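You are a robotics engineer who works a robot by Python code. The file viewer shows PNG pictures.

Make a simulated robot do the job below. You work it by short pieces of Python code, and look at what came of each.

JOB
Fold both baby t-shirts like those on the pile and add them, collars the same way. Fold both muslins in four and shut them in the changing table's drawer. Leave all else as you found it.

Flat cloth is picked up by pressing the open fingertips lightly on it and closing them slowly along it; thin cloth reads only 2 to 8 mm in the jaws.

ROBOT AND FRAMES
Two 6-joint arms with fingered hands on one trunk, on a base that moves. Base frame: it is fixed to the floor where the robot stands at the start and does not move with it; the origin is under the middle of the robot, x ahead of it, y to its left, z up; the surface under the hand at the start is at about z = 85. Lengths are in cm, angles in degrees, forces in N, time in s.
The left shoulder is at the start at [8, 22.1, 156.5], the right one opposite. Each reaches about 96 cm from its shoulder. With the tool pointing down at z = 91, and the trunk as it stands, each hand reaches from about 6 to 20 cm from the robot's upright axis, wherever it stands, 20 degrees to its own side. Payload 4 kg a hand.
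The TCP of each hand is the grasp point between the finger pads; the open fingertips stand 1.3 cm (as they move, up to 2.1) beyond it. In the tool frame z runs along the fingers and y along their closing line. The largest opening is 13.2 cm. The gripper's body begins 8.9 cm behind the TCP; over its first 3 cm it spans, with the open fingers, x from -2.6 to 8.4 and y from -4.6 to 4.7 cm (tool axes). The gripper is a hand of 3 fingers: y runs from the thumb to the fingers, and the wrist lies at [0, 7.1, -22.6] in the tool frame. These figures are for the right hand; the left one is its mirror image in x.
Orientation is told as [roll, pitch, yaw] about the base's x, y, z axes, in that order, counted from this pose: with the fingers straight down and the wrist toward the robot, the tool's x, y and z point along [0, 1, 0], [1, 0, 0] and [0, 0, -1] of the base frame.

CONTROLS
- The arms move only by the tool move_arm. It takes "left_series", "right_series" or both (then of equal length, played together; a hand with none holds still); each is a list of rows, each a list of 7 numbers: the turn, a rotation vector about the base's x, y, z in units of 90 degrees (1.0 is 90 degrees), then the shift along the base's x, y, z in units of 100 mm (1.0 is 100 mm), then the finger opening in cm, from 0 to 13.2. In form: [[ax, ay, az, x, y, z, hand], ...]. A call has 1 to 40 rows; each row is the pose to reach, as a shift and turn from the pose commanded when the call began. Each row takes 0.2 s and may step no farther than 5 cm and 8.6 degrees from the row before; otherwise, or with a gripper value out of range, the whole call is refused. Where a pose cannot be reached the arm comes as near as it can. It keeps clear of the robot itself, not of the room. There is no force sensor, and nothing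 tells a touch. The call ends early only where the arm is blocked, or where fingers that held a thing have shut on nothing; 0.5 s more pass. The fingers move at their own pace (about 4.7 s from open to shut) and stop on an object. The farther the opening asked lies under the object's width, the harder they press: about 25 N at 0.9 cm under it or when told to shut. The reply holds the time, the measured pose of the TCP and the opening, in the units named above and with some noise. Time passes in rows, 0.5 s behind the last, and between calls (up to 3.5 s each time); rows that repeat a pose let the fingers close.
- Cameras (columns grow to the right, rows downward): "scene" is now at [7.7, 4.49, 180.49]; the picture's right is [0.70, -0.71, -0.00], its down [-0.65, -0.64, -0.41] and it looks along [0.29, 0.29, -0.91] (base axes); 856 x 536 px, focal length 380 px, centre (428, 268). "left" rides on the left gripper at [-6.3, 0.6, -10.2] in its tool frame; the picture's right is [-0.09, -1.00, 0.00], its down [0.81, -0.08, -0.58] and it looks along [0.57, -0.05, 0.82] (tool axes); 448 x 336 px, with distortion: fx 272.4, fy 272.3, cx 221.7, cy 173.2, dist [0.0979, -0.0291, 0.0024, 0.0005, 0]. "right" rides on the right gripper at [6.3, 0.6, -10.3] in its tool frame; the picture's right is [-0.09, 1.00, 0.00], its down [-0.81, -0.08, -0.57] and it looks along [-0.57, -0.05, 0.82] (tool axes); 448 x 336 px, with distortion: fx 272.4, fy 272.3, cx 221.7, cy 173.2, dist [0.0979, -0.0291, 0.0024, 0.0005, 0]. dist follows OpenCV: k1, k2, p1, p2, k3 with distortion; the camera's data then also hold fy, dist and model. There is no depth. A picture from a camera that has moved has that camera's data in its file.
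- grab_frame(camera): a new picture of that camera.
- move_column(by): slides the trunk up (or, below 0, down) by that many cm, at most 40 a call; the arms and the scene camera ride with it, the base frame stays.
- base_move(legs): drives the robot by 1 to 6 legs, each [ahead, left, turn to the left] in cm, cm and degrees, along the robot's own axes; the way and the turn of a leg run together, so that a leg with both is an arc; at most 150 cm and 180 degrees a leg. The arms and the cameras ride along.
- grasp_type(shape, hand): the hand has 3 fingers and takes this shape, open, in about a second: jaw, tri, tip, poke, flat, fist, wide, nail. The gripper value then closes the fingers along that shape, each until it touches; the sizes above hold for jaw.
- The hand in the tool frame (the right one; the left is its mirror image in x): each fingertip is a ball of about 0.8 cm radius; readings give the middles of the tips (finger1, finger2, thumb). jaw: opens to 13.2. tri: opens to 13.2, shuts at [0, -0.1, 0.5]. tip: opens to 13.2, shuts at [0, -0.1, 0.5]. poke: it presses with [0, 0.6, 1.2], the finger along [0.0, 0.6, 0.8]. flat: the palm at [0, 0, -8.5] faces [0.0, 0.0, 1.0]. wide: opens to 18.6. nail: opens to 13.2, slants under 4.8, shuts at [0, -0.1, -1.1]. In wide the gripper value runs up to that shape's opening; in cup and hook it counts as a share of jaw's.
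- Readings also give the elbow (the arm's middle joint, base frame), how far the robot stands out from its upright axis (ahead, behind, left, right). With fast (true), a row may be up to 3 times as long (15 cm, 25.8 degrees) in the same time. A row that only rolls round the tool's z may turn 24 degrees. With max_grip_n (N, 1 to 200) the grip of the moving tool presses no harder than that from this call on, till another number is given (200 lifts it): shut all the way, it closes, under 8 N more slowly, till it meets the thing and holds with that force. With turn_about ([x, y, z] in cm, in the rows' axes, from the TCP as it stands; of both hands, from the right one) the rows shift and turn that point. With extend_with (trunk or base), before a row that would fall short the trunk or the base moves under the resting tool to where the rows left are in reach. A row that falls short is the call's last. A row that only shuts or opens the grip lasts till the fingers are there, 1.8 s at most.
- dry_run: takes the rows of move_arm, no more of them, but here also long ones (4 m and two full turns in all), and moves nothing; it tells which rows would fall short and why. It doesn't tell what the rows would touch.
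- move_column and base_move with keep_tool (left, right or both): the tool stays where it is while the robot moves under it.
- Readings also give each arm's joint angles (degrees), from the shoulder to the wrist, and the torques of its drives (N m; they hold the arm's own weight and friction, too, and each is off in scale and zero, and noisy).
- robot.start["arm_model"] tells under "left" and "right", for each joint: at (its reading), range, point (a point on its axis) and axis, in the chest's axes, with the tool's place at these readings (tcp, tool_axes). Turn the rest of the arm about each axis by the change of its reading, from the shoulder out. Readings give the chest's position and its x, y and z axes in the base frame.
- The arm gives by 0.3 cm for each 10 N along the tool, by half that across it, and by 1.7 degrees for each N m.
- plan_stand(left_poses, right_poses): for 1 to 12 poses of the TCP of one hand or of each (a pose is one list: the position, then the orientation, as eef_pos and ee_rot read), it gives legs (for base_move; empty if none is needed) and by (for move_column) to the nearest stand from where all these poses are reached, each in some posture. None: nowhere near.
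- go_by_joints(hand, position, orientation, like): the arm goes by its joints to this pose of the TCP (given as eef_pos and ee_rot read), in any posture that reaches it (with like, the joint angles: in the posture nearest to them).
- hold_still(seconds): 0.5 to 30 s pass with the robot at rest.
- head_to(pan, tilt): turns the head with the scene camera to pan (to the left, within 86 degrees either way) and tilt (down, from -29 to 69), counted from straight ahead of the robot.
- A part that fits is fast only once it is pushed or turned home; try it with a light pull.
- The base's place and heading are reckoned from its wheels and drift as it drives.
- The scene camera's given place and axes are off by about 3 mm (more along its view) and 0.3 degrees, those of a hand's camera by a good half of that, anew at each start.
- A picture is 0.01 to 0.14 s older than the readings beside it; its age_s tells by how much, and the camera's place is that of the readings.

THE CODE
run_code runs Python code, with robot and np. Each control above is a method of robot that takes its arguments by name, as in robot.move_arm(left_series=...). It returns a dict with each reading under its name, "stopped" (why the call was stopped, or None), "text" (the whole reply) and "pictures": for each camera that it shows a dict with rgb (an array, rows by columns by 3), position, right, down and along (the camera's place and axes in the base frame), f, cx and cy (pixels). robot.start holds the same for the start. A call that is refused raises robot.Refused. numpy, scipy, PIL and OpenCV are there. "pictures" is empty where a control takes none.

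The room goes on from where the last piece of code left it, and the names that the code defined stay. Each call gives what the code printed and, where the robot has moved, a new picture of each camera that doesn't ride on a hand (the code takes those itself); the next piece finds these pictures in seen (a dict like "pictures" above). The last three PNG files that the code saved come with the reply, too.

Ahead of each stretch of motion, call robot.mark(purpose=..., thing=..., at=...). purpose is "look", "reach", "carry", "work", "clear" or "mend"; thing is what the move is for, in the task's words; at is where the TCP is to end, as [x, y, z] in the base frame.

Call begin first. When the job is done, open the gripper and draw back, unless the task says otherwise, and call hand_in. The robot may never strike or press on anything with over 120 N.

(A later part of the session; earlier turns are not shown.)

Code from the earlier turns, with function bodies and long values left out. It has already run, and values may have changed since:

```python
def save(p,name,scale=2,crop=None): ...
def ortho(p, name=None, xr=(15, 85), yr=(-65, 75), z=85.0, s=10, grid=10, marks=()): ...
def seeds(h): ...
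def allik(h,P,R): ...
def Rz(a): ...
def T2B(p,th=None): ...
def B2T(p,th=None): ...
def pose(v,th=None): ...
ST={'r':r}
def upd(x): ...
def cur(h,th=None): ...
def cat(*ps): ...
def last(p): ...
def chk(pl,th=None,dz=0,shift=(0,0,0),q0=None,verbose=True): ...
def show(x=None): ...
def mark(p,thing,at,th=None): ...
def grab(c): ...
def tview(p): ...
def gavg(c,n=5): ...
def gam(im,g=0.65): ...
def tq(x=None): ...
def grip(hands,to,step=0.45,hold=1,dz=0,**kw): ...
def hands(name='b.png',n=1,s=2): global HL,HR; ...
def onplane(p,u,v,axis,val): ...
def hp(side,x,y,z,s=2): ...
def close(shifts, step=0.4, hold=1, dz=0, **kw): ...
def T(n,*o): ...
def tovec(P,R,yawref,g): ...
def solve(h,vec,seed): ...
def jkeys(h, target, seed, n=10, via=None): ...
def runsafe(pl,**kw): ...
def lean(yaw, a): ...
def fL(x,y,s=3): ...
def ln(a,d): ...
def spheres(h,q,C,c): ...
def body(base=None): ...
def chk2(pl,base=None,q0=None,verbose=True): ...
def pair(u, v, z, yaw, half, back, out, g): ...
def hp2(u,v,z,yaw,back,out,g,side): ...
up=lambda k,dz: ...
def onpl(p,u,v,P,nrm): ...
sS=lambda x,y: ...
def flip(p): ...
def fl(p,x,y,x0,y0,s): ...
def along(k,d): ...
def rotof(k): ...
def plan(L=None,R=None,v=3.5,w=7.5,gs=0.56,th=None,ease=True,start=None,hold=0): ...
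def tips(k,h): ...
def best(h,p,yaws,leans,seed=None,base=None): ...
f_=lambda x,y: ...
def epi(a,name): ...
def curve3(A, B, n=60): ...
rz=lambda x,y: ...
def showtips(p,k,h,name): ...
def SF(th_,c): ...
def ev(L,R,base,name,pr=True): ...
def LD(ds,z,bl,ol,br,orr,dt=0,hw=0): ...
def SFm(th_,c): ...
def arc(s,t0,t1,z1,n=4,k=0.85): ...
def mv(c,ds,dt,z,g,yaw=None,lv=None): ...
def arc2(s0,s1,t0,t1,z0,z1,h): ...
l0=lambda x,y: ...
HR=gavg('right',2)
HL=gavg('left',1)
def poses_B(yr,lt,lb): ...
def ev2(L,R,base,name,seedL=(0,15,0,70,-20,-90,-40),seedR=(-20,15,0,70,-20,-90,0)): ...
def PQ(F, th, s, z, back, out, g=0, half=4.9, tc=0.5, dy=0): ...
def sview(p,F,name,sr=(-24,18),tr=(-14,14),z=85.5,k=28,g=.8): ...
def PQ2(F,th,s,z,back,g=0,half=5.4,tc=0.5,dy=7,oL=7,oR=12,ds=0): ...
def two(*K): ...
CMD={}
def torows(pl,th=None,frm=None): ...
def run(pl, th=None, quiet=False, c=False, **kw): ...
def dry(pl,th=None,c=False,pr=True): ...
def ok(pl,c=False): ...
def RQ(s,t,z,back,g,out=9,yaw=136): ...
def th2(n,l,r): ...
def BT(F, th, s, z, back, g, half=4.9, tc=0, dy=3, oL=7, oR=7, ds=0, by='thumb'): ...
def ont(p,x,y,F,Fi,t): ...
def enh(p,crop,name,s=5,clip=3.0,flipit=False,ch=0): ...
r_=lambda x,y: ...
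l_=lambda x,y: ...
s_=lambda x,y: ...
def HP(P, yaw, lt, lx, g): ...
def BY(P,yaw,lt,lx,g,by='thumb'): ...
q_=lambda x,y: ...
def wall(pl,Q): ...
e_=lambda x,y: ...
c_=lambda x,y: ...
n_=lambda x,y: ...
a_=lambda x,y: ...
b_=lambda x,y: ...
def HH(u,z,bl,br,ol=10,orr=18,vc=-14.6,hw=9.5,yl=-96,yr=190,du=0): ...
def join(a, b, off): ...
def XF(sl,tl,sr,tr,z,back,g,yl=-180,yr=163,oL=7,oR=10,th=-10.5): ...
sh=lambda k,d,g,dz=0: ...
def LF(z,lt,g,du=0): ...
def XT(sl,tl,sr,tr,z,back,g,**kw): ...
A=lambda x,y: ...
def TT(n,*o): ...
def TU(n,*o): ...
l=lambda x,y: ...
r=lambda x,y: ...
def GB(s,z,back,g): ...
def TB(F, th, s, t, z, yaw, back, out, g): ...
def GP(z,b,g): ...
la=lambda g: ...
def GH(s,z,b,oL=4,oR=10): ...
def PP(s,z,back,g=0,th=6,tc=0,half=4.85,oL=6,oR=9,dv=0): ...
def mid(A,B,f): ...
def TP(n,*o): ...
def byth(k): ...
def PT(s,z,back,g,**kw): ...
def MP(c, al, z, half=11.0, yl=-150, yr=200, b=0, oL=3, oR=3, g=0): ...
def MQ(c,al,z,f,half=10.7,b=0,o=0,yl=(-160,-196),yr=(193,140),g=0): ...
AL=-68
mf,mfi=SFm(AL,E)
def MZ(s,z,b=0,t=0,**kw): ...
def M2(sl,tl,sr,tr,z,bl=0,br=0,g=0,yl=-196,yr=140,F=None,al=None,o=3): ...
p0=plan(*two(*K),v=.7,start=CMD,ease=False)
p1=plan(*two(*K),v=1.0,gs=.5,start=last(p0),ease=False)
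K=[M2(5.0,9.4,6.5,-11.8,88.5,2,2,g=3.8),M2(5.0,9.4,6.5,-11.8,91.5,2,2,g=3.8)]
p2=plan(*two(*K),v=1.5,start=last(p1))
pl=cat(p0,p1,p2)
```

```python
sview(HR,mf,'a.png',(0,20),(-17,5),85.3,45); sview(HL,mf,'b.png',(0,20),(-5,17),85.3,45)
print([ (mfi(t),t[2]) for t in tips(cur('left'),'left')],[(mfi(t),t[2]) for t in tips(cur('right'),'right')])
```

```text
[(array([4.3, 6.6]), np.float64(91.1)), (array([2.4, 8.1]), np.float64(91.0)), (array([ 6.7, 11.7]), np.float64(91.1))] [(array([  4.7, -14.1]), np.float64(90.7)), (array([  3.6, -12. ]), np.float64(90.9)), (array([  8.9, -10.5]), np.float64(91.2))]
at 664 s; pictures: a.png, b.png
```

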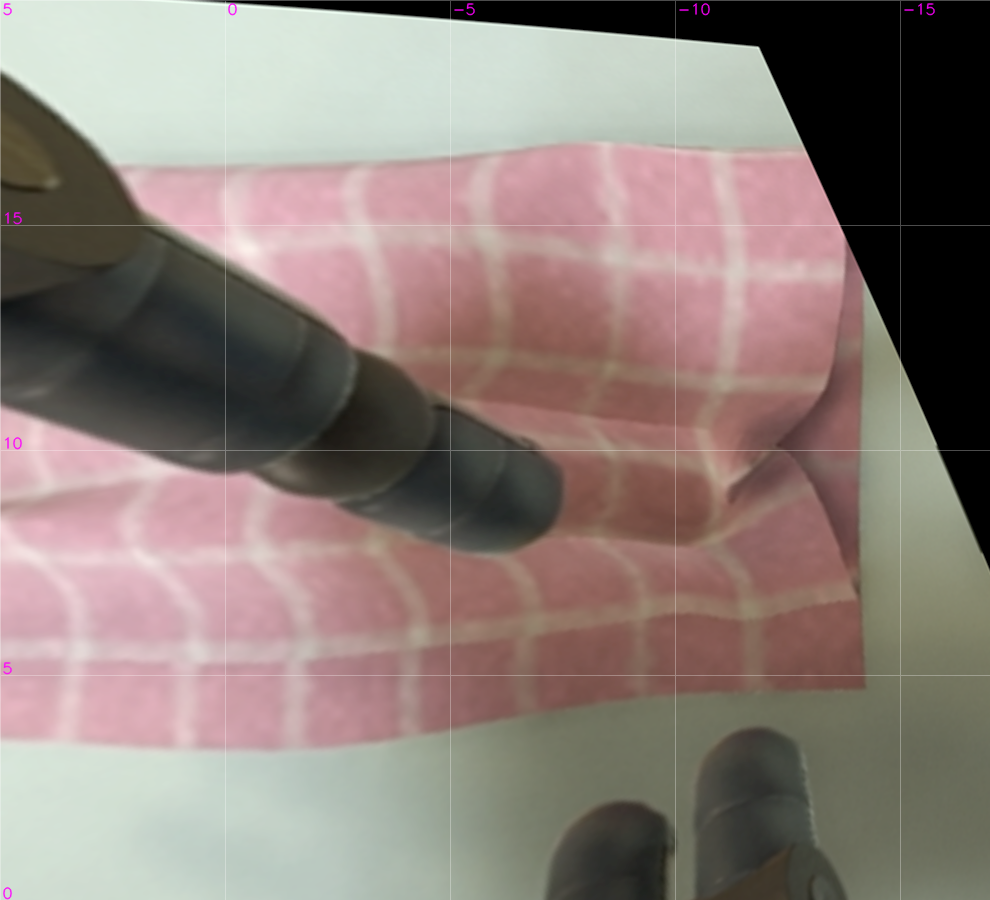

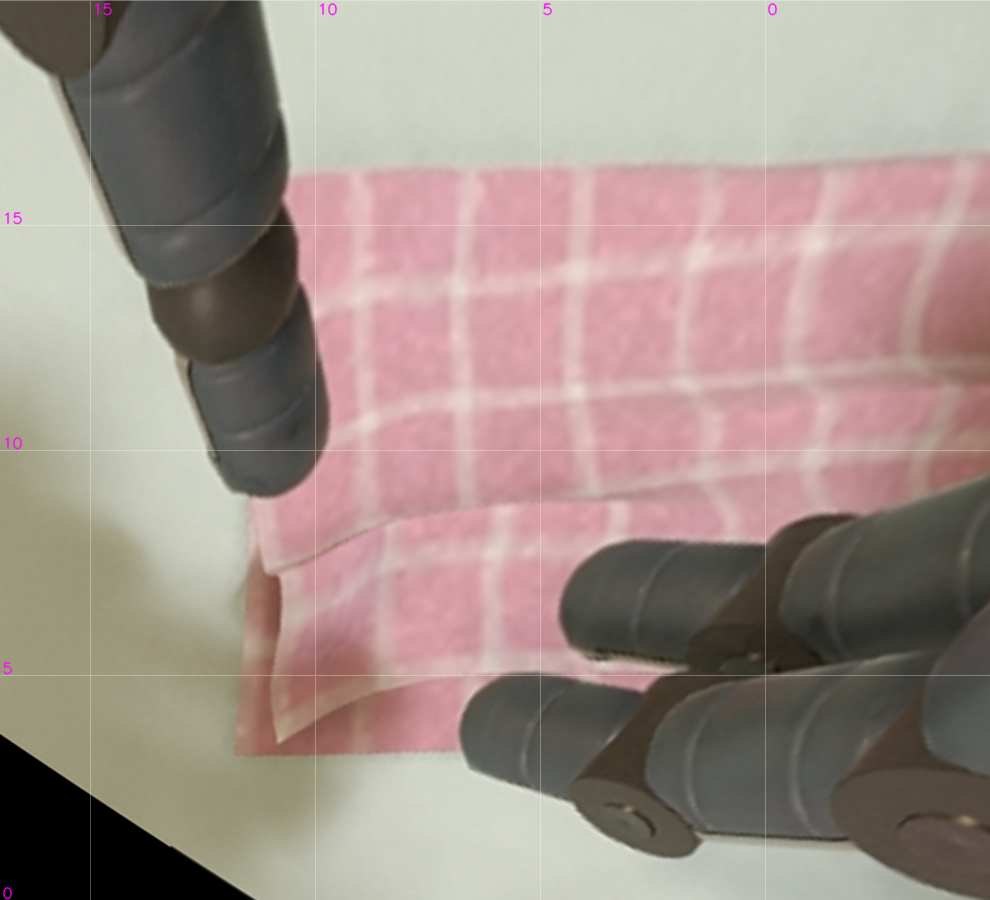

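```python
def RT(z,g,yaw=116): return BY((*mf(12.7,-11.2),z),yaw,0.5,0,g)
K=[RT(88.3,3.9,120),RT(86.05,3.9)]
print([(mfi(t),t[2]) for t in tips(K[-1],'right')])
p0=plan(None,K,v=1.3,start=CMD)
p1=plan(None,[RT(86.05,6.1)],gs=.35,start=last(p0),ease=False,hold=1)
p2=plan(None,[RT(90.5,6.1)],v=1.5,start=last(p1)); pl=cat(p0,p1,p2); Q=chk2(pl)
if ok(pl,True):
    mark('work','pink muslin: smooth the first fold',K[-1])
    run(pl,c=True)
    hands('h.png',4); sview(HR,mf,'a.png',(0,20),(-17,5),85.3,45)
```

```text
[(array([  7.3, -12.7]), np.float64(86.0)), (array([  7.1, -10.4]), np.float64(86.0)), (array([ 12.6, -11.1]), np.float64(86.1))]
right 20 rows; bad [] err 0.0 min [ -26.  -21.   97.  -40.  -88. -104.] max [-20. -13. 110. -39. -74. -89.] step 4.0
  gap (np.float64(3.6), 19, 'fore', 'wrist') rightmost (np.float64(-29.0), 0, 'elbow') lowest (np.float64(94.2), 14, 'palm')
every row is in reach
t 668.8 stopped: None chest [ -1.4   6.2 154.2]
  left [  53.66   -0.07   91.45 -195.99    1.      1.69] w 3.74 q [-32.5, 16.5, 0.0, 71.2, -11.8, -49.6, -158.4]
  right [ 35.6  -11.46  90.87 116.1    0.35  -0.72] w 6.05 q [-21.6, -15.2, 0.0, 105.8, -39.2, -87.8, -93.6]
at 669 s; pictures: scene, h.png, a.png
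```

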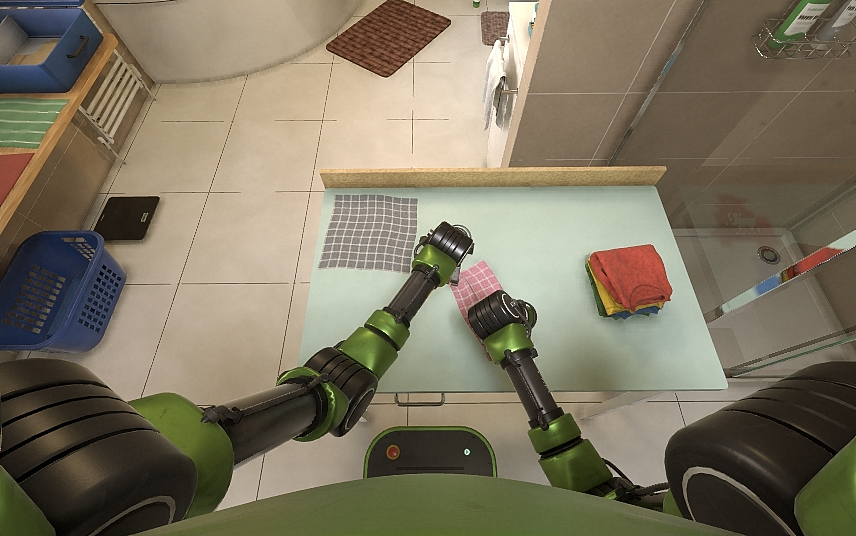

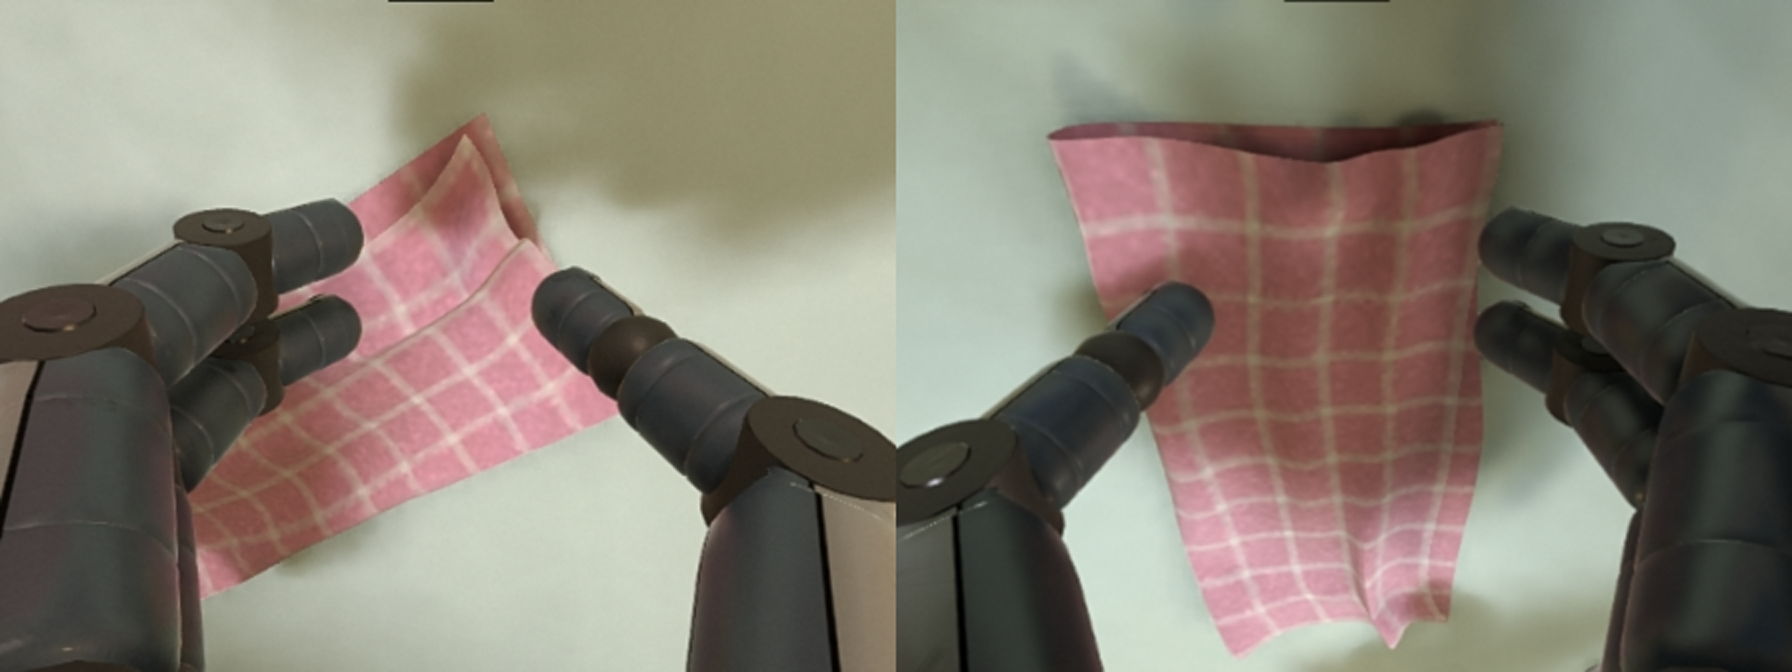

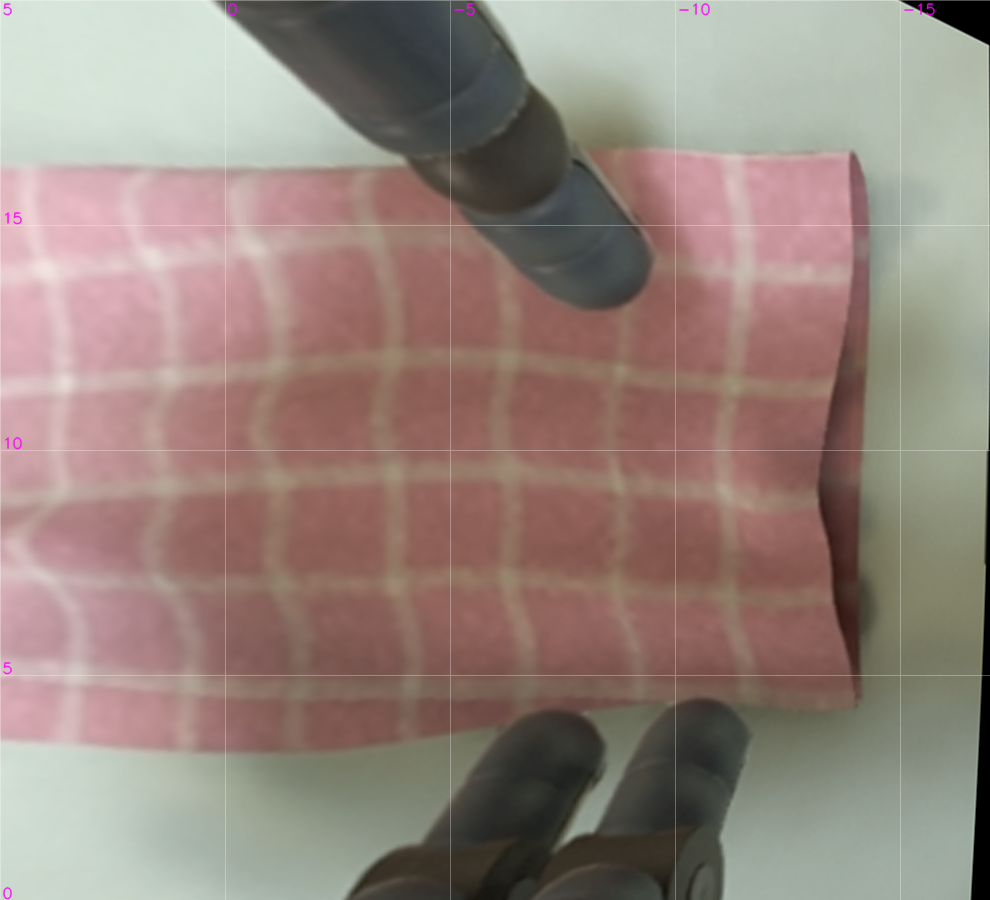

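```python
mark('reach','grey muslin',(60,24,86.3))
x=upd(robot.base_move(legs=[[0,14.5,0]])); print([l for l in x['text'].split('\n') if 'robot x' in l],x['stopped']); show()
S=gavg('scene',6); ortho(S,'o.png',(20,90),(-30,42),85.2,14,10)
```

```text
['robot x, y, heading: [-8.41, 18.61, 20.8]'] None
t 670.9 stopped: None chest [ -1.4  20.3 154.2]
  left [  53.69   14.08   91.47 -195.89    1.      1.69] w 3.74 q [-32.5, 16.4, 0.0, 71.3, -11.7, -49.6, -158.4]
  right [ 35.66   2.67  90.84 116.1    0.35  -0.72] w 6.05 q [-21.7, -15.2, 0.0, 105.8, -39.2, -87.8, -93.6]
at 671 s; pictures: scene, o.png
```

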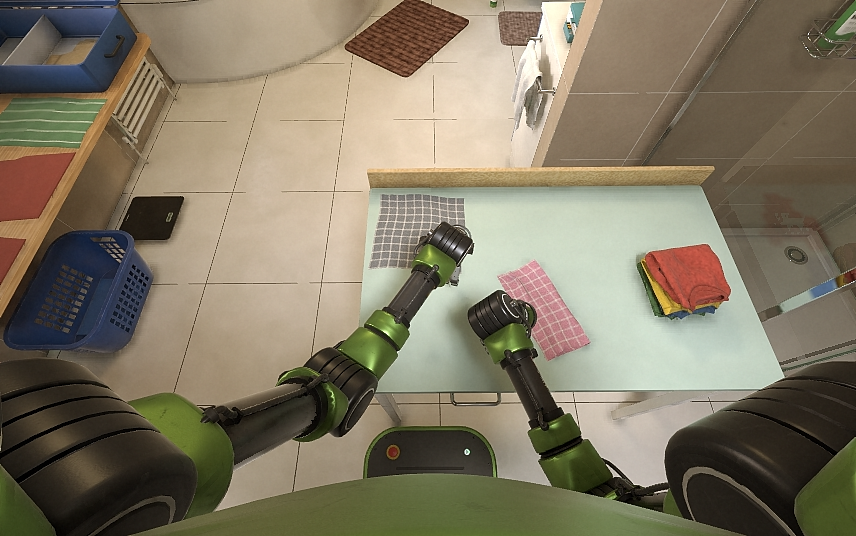

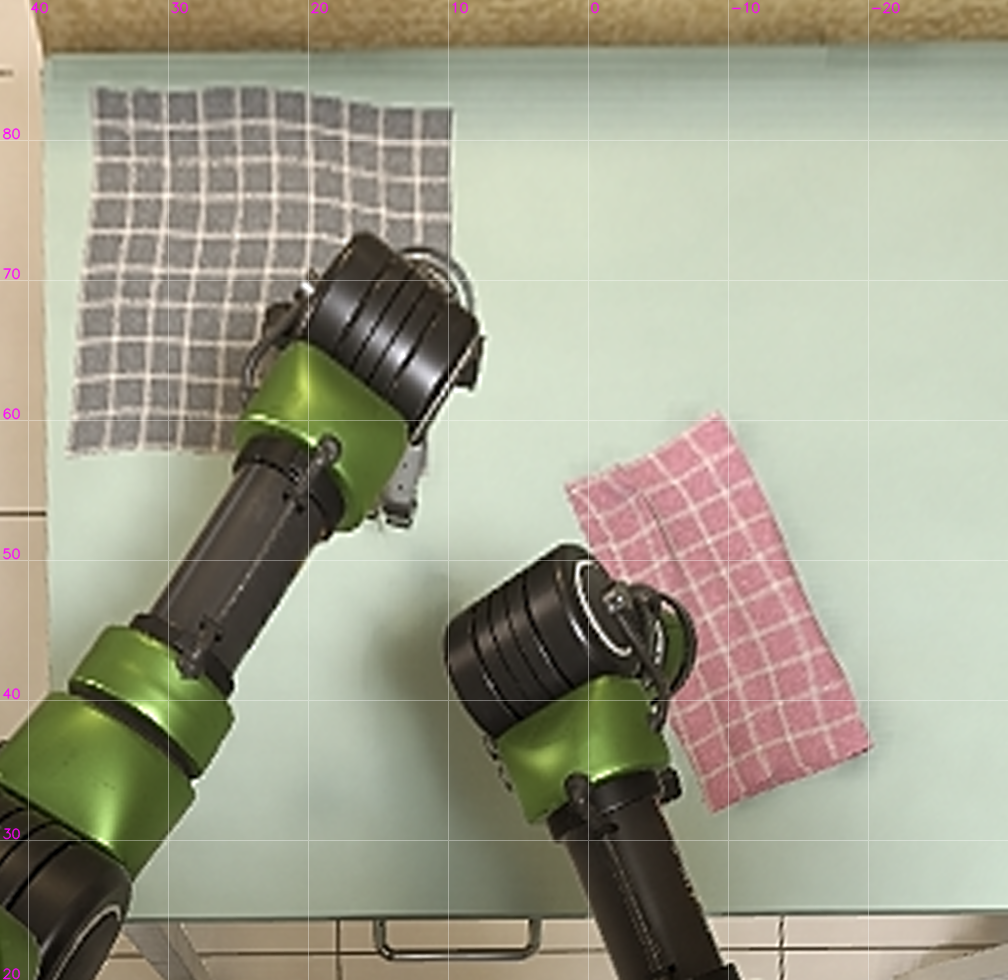

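```python
Lh=HP((59.9,35.3,89.6),-168,1,0,3.1); Rh=HP((58.6,14.4,89.6),177,1,0,3.1)
L=[[56.5,27,92.2,-180,1,1,3.4],Lh]; R=[[46,7,92.5,146,0,-1,4.5],Rh]
pl=plan(L,R,v=3.3,w=8); Q=chk2(pl)
if ok(pl):
    mark('reach','grey muslin: near corners',Lh)
    run(pl)
    hands('h.png',5)
    ortho(HL,'a.png',(52,68),(25,41),85.15,55,2); ortho(HR,'b.png',(52,68),(7,23),85.15,55,2)
```

```text
left 11 rows; bad [] err 0.0 min [ -31.   13.   68.  -18.  -53. -159.] max [ -10.   16.   78.  -11.  -49. -150.] step 3.0
right 11 rows; bad [] err 0.0 min [ -22.  -14.   66.  -39.  -86. -149.] max [-20.  18. 105. -19. -49. -96.] step 7.0
  gap (np.float64(4.2), 0, 'fore', 'wrist') rightmost (np.float64(-12.7), 0, 'elbow') lowest (np.float64(97.3), 10, 'palm')
every row is in reach
t 673.7 stopped: None chest [ -1.2  20.5 154.2]
  left [  59.91   35.46   89.62 -168.3     0.86    0.28] w 3.13 q [-10.5, 15.6, 0.0, 69.5, -18.1, -49.4, -150.5]
  right [ 58.58  14.55  89.62 177.     0.71   0.16] w 3.28 q [-19.9, 16.5, 0.0, 68.2, -19.3, -49.3, -149.0]
at 674 s; pictures: scene, h.png, a.png, b.png
```

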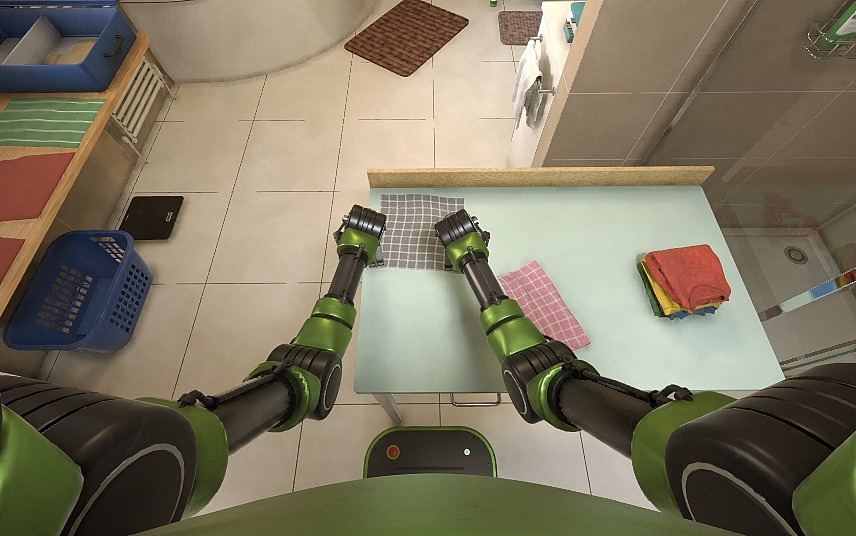

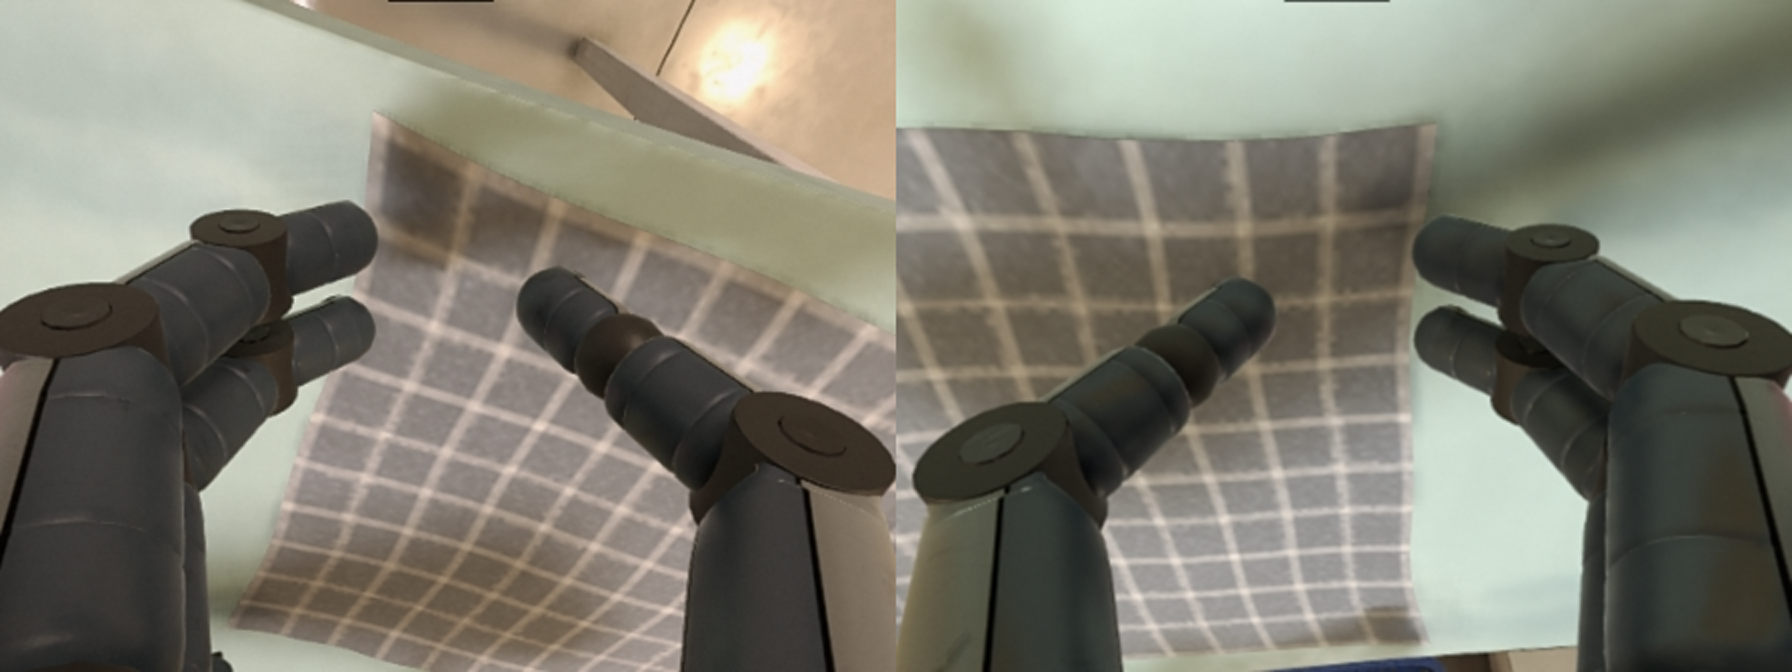

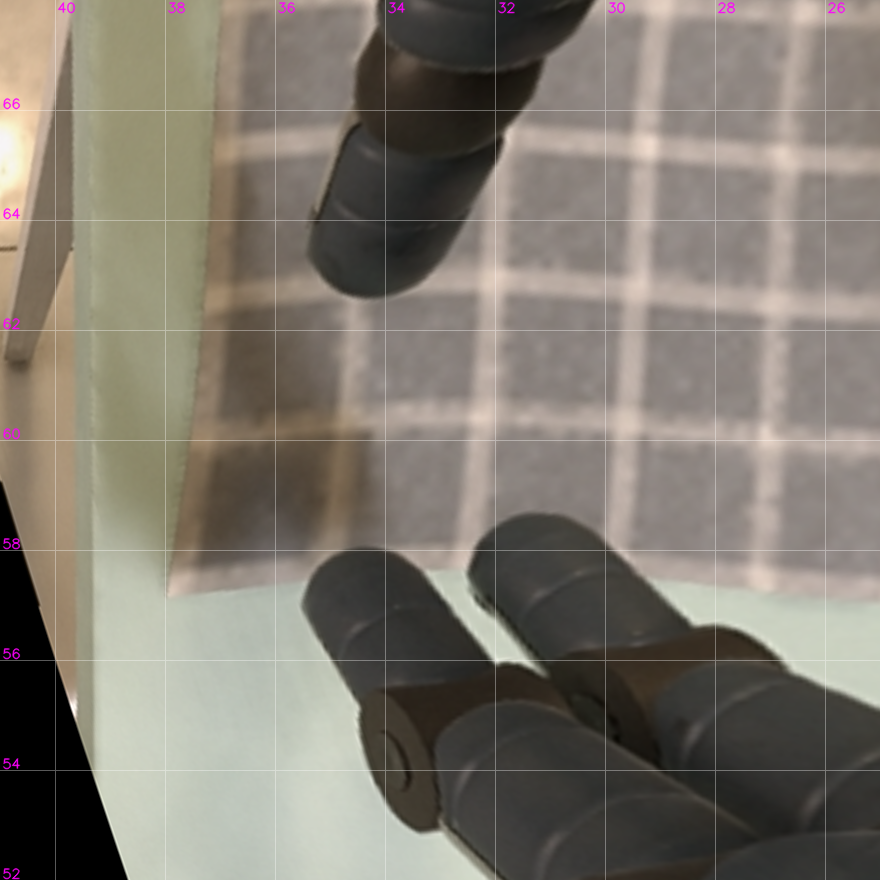

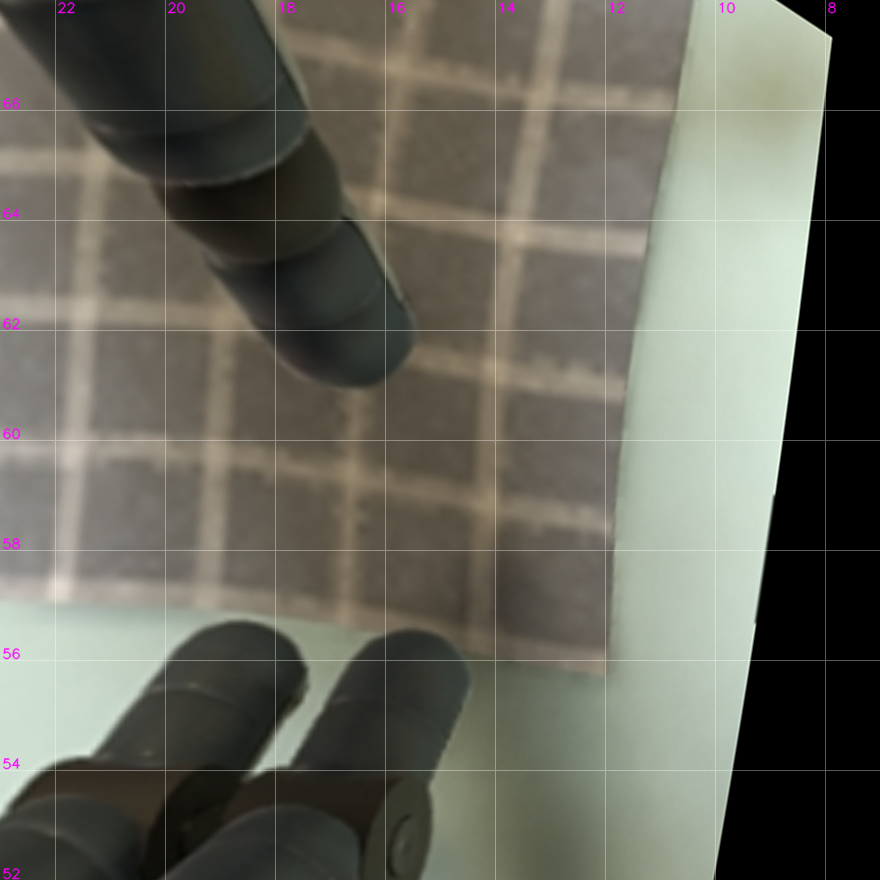

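```python
Lp=HP((60.5,35.6,86.25),-168,1,0,3.1); Rp=HP((59.25,14.0,86.25),177,1,0,3.1)
pl=plan([up(Lp,1.2),Lp],[up(Rp,1.2),Rp],v=1.3)
p2=plan([sh(Lp,0,0)],[sh(Rp,0,0)],gs=0.35,start=last(pl),ease=False,hold=2)
run(cat(pl,p2)); tq()
hands('h.png',4)
```

```text
t 677.9 stopped: None chest [ -1.2  20.5 154.2]
  left [  60.5    35.56   86.27 -167.8     1.08    0.23] w 0.5 q [-10.3, 18.5, 0.0, 59.6, -20.5, -43.1, -147.0]
  right [ 59.32  14.03  86.34 177.     1.28  -0.37] w 0.76 q [-18.7, 19.4, 0.0, 58.5, -19.8, -42.8, -147.5]
    left tq [0.87, 13.05, 0.34, 9.28, -0.39, 0.34, 0.06] tips [[-1.27, 0.5, 0.36], [1.29, 0.74, 0.31], [-0.01, -0.55, 0.13]]
    right tq [0.09, 13.14, 0.17, 6.99, -0.16, 0.16, -0.01] tips [[1.2, 0.81, 0.32], [-1.15, 0.65, 0.25], [0.06, -0.59, 0.04]]
at 678 s; pictures: scene, h.png
```

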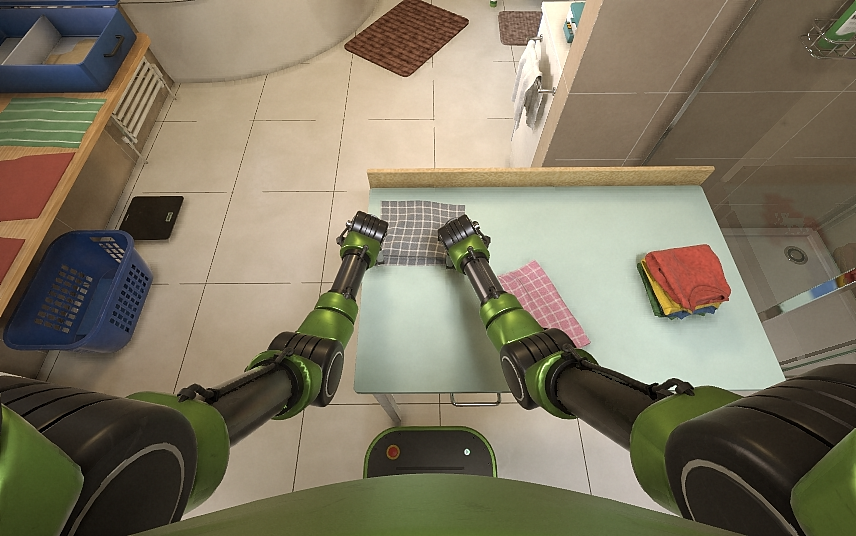

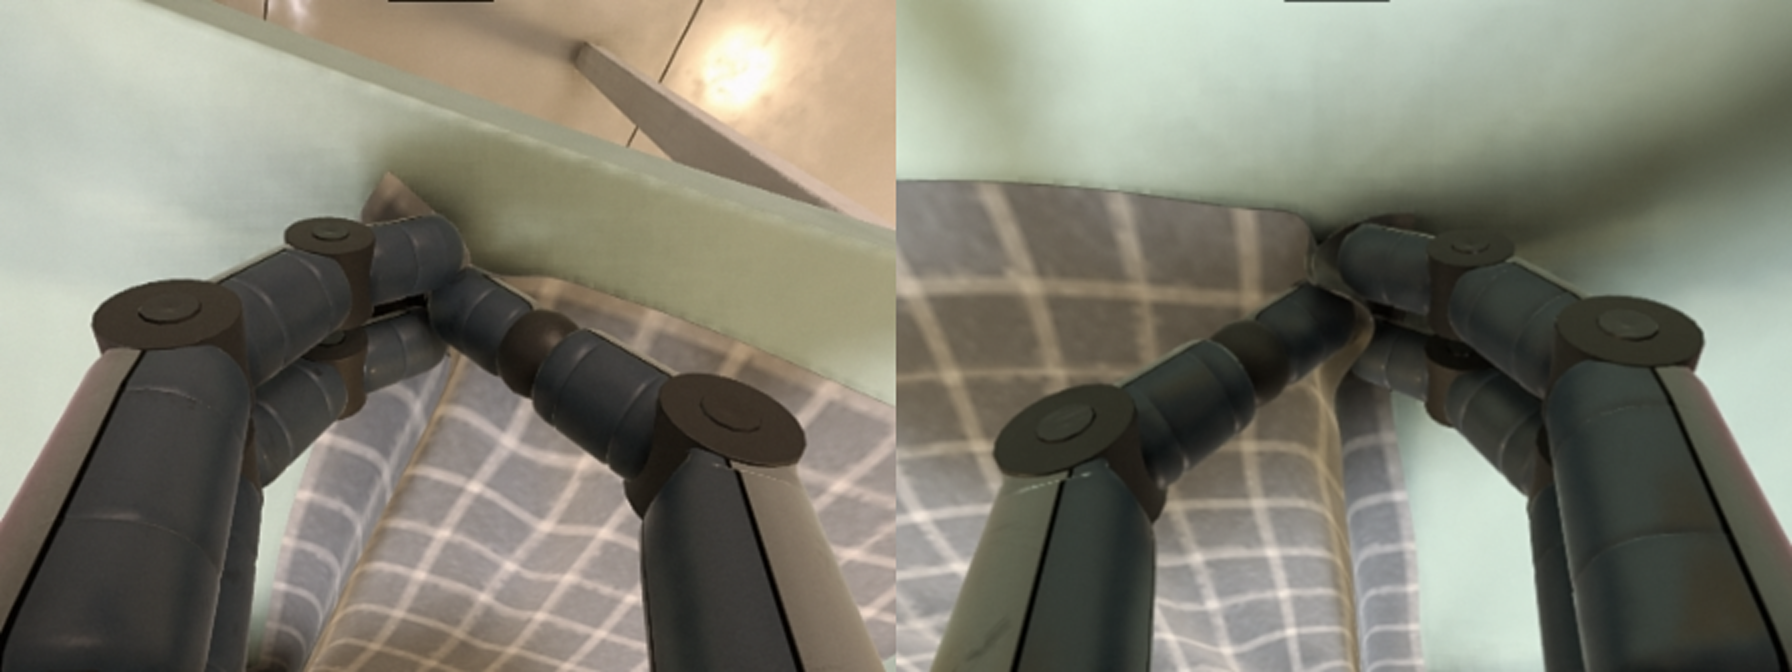

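```python
import inspect
p=gavg('scene',3); save(p,'s.png'); ortho(p,'o.png',(15,100),(-35,50),85.2,10,5); hands('h.png',2)
```

```text
at 678 s; pictures: s.png, o.png, h.png
```

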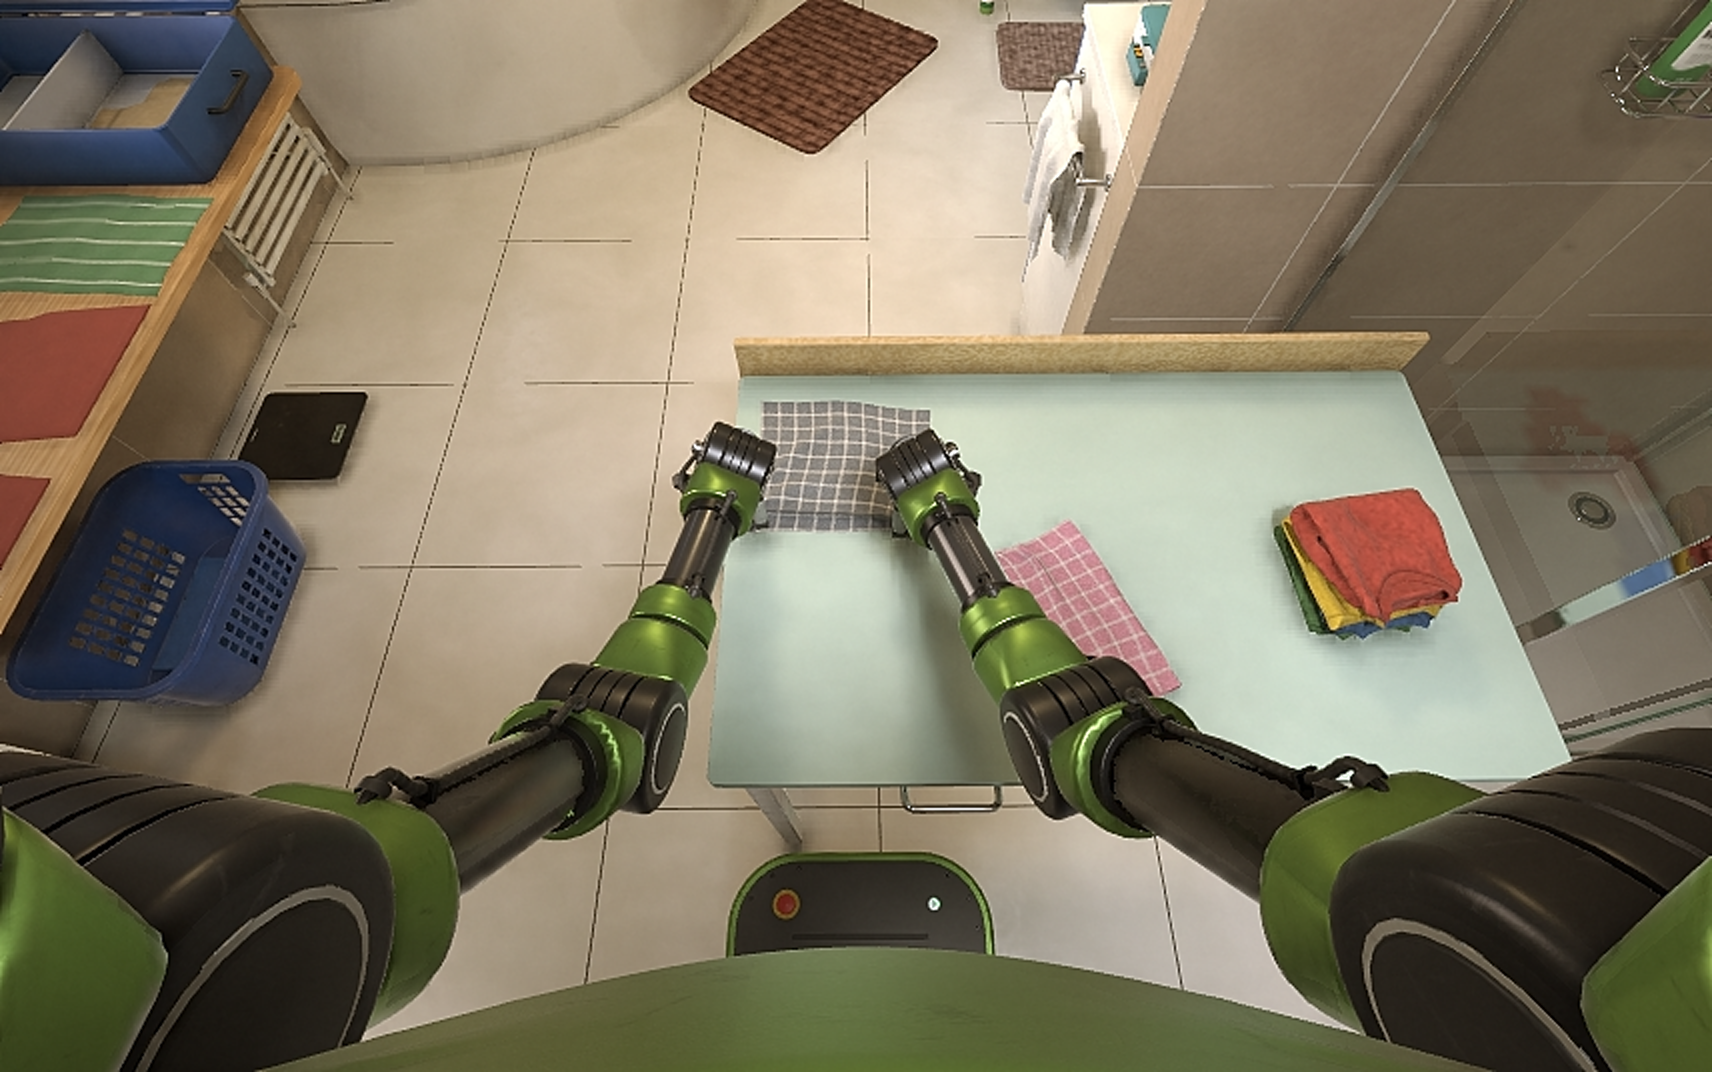

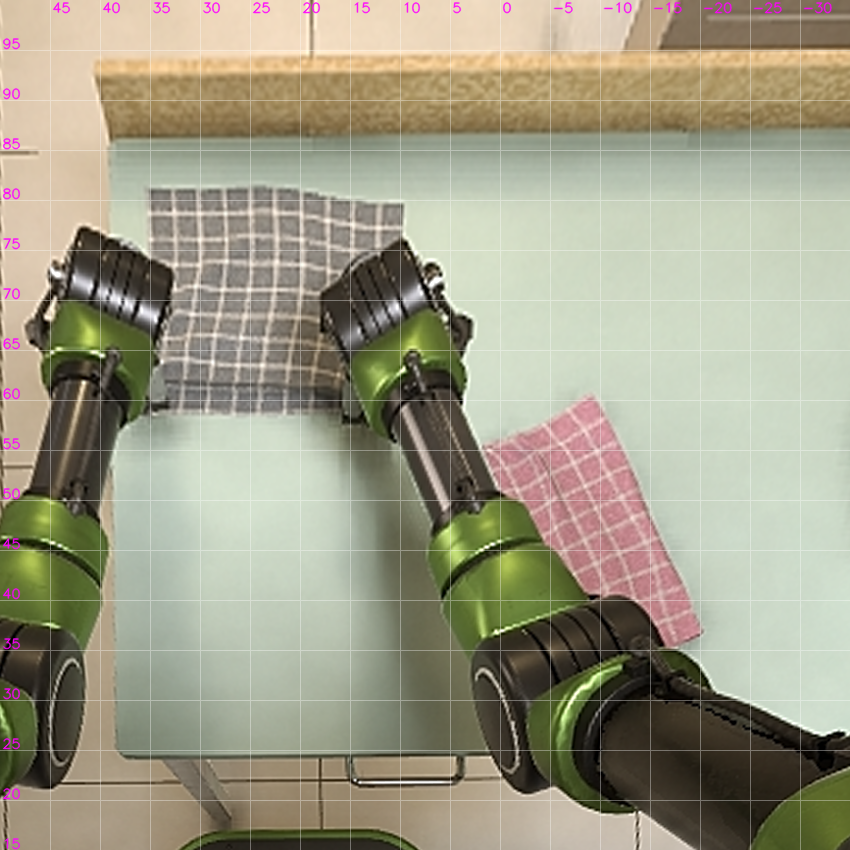

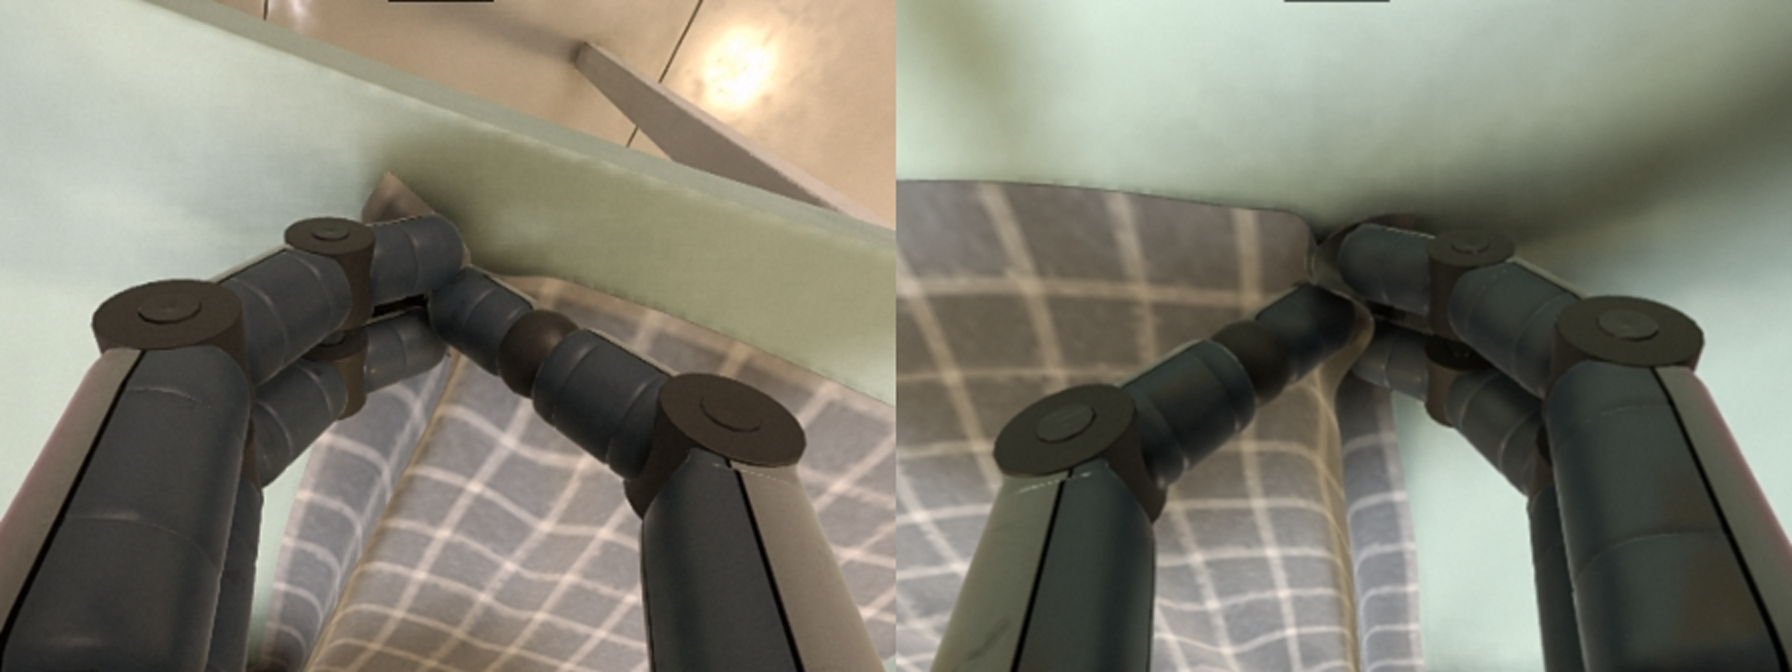

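```python
AG=-60; EG=np.array([42.,16.]); gf,gfi=SFm(AG,EG)
def G2(c,al,z,yl,yr,b=0,half=10.8,o=0): return MP(c,al,z,half,yl,yr,b,o,o,0)
K=[G2((60.0,24.6),-4,91,-169,176),G2((59,23.8),-9,99,-173,171),G2((55.5,22),-21,106,-181,162),G2((49,19.5),-40,110.5,-191,150),G2(gf(-1,0),AG,110,-198,138)]
pl=plan(*two(*K),v=3.0,w=6,start=CMD); Q=chk2(pl); print(ok(pl,True))
for yl in(-198,-203,-208,-213):
  for b in (0,):
    K2=[G2(gf(1.5,0),AG,106.6,yl,135),G2(gf(14,0),AG,94,yl,130),G2(gf(8,0),AG,92.5,yl,128),G2(gf(4,0),AG,86.9,yl,125)]
    ev2(*two(*K2),(0,0,0,0),'yl %d'%yl,Q['left'][-1],Q['right'][-1])
print([k for k in ST['r'].keys()]); print(ST['r']['text'][-1500:])
```

```text
left 16 rows; bad [9, 10, 11, 12, 13, 14, 15] err 1.1 min [ -26.   11.   62.  -19.  -82. -172.] max [ -10.   18.  111.   -4.  -45. -149.] step 7.0
right 16 rows; bad [] err 0.0 min [ -41.  -11.   61.  -43. -111. -150.] max [ -19.   19.  135.  -19.  -45. -118.] step 7.0
  gap (np.float64(4.6), 15, 'fore', 'wrist') rightmost (np.float64(-12.2), 15, 'elbow') lowest (np.float64(95.4), 0, 'palm')
left hand would fall short: row 12, 13, 14 (row 12: joint 6 at its end (1 is at the shoulder); short by 1.7 cm and 3.0 degrees; another posture of the arm reaches the last pose; with extend_with the robot looks for a place from which the rows are in reach)
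False
yl -198 errL [0.0, 0.0, 0.0, 0.0] errR [0.0, 0.0, 0.0, 0.0]
    gap [(4.2, 'for', 'wri'), (4.5, 'for', 'wri'), (4.0, 'for', 'wri'), (3.9, 'for', 'wri')]
    j6 [-75. -48. -50. -41.] [-105.  -77.  -83.  -83.] j7 [-171. -158. -162. -164.] [-115. -116. -104.  -89.]
yl -203 errL [1.8, 0.0, 0.0, 0.1] errR [0.0, 0.0, 0.0, 0.0]
    gap [(4.6, 'for', 'wri'), (4.9, 'for', 'wri'), (4.4, 'for', 'wri'), (4.4, 'for', 'wri')]
    j6 [-75. -47. -49. -41.] [-105.  -77.  -83.  -83.] j7 [-172. -165. -170. -172.] [-115. -116. -104.  -89.]
yl -208 errL [3.9, 0.4, 2.1, 3.4] errR [0.0, 0.0, 0.0, 0.0]
    gap [(5.1, 'for', 'wri'), (5.4, 'for', 'wri'), (4.9, 'for', 'wri'), (4.8, 'for', 'wri')]
    j6 [-75. -46. -48. -41.] [-105.  -77.  -83.  -83.] j7 [-172. -172. -172. -172.] [-115. -116. -104.  -89.]
yl -213 errL [6.0, 3.4, 5.0, 6.7] errR [0.0, 0.0, 0.0, 0.0]
    gap [(5.5, 'for', 'wri'), (5.9, 'for', 'wri'), (5.4, 'for', 'wri'), (5.4, 'for', 'wri')]
    j6 [-75. -46. -49. -41.] [-105.  -77.  -83.  -83.] j7 [-172. -172. -172. -172.] [-115. -116. -104.  -89.]
['stopped', 'text', 'time_s', 'left_eef_pos', 'left_ee_rot', 'left_grip_width', 'left_shape', 'left_fingertips', 'left_joint angles', 'left_joint torques', 'left_elbow', 'right_eef_pos', 'right_ee_rot', 'right_grip_width', 'right_shape', 'right_fingertips', 'right_joint angles', 'right_joint torques', 'right_elbow', "left joints allow a turn about the tool's z of", "right joints allow a turn about the tool's z of", 'trunk travel left (down, up)', 'robot x, y, heading', 'stands out', 'chest position', 'chest axes', 'head pan, tilt', 'pictures']
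time_s: 677.9
left_eef_pos: [44.12, 54.57, 86.27]
left_ee_rot: [0.0, -1.1, -147.2]
left_grip_width: 0.5
left_shape: jaw
left_fingertips: [[-1.27, 0.5, 0.36], [1.29, 0.74, 0.31], [-0.01, -0.55, 0.13]]
left_joint angles: [-10.3, 18.5, 0.0, 59.6, -20.5, -43.1, -147.0]
left_joint torques: [0.87, 13.05, 0.34, 9.28, -0.39, 0.34, 0.06]
left_elbow: [6.2, 44.9, 119.9]
right_eef_pos: [50.59, 34.0, 86.34]
right_ee_rot: [-0.3, -1.3, -162.4]
right_grip_width: 0.76
right_shape: jaw
right_fingertips: [[1.2, 0.81, 0.32], [-1.15, 0.65, 0.25], [0.06, -0.59, 0.04]]
right_joint angles: [-18.7, 19.4, 0.0, 58.5, -19.8, -42.8, -147.5]
right_joint torques: [0.09, 13.14, 0.17, 6.99, -0.16, 0.16, -0.01]
right_elbow: [19.0, 11.0, 120.1]
left joints allow a turn about the tool's z of: [10.0, -70.0]
right joints allow a turn about the tool's z of: [70.0, -10.0]
trunk travel left (down, up): [-79.5, 4.5]
robot x, y, heading: [-8.41, 18.6, 20.8]
stands out: [68.0, 29.0, 30.0, 31.0]
chest position: [-8.37, 18.76, 154.2]
chest axes: [[0.9346, 0.3558, -0.0025], [-0.3558, 0.9346, -0.0002], [0.0023, 0.0011, 1.0]]
head pan, tilt: [-0.1, 62.0]
at 678 s; pictures: scene
```

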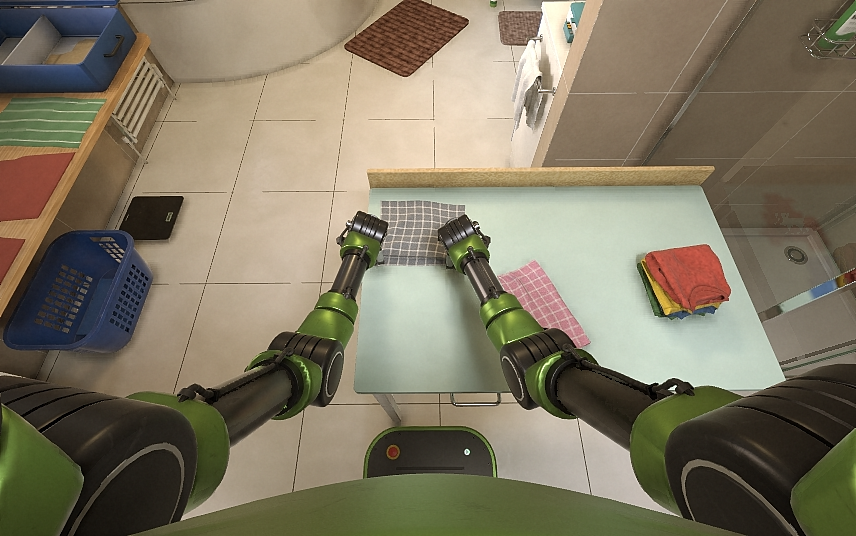

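```python
K=[G2((60.0,24.6),-4,91,-168.5,176),G2((59,23.8),-9,99,-171,171),G2((55.5,22),-21,106,-176,162),G2((49,19.5),-40,110,-184,150),G2(gf(-1,0),AG,109.5,-192,138)]
pl=plan(*two(*K),v=3.0,w=6,start=CMD); Q=chk2(pl); g_=ok(pl,True); print(g_)
if g_:
    mark('work','grey muslin',K[-1][0]); x=run(pl,c=True)
    p=gavg('scene',2); save(p,'s.png',3,(300,130,640,430)); hands('h.png',2)
```

```text
left 16 rows; bad [] err 0.0 min [ -27.   11.   62.  -19.  -81. -168.] max [ -10.   18.  110.   -9.  -45. -149.] step 7.0
right 16 rows; bad [] err 0.0 min [ -41.  -11.   61.  -43. -111. -150.] max [ -19.   19.  134.  -19.  -45. -117.] step 7.0
  gap (np.float64(4.1), 15, 'fore', 'wrist') rightmost (np.float64(-12.4), 15, 'elbow') lowest (np.float64(95.4), 0, 'palm')
every row is in reach
True
t 681.4 stopped: None chest [ -1.4  20.4 154.2]
  left [  50.78   22.16  109.5  -191.8     0.31    0.04] w 0.4 q [-27.0, 10.6, 0.0, 110.0, -9.5, -81.8, -167.0]
  right [ 32.28  11.38 109.52 138.1   -0.07  -0.07] w 0.72 q [-40.8, -11.6, 0.0, 134.5, -43.0, -110.4, -117.2]
at 683 s; pictures: scene, s.png, h.png
```

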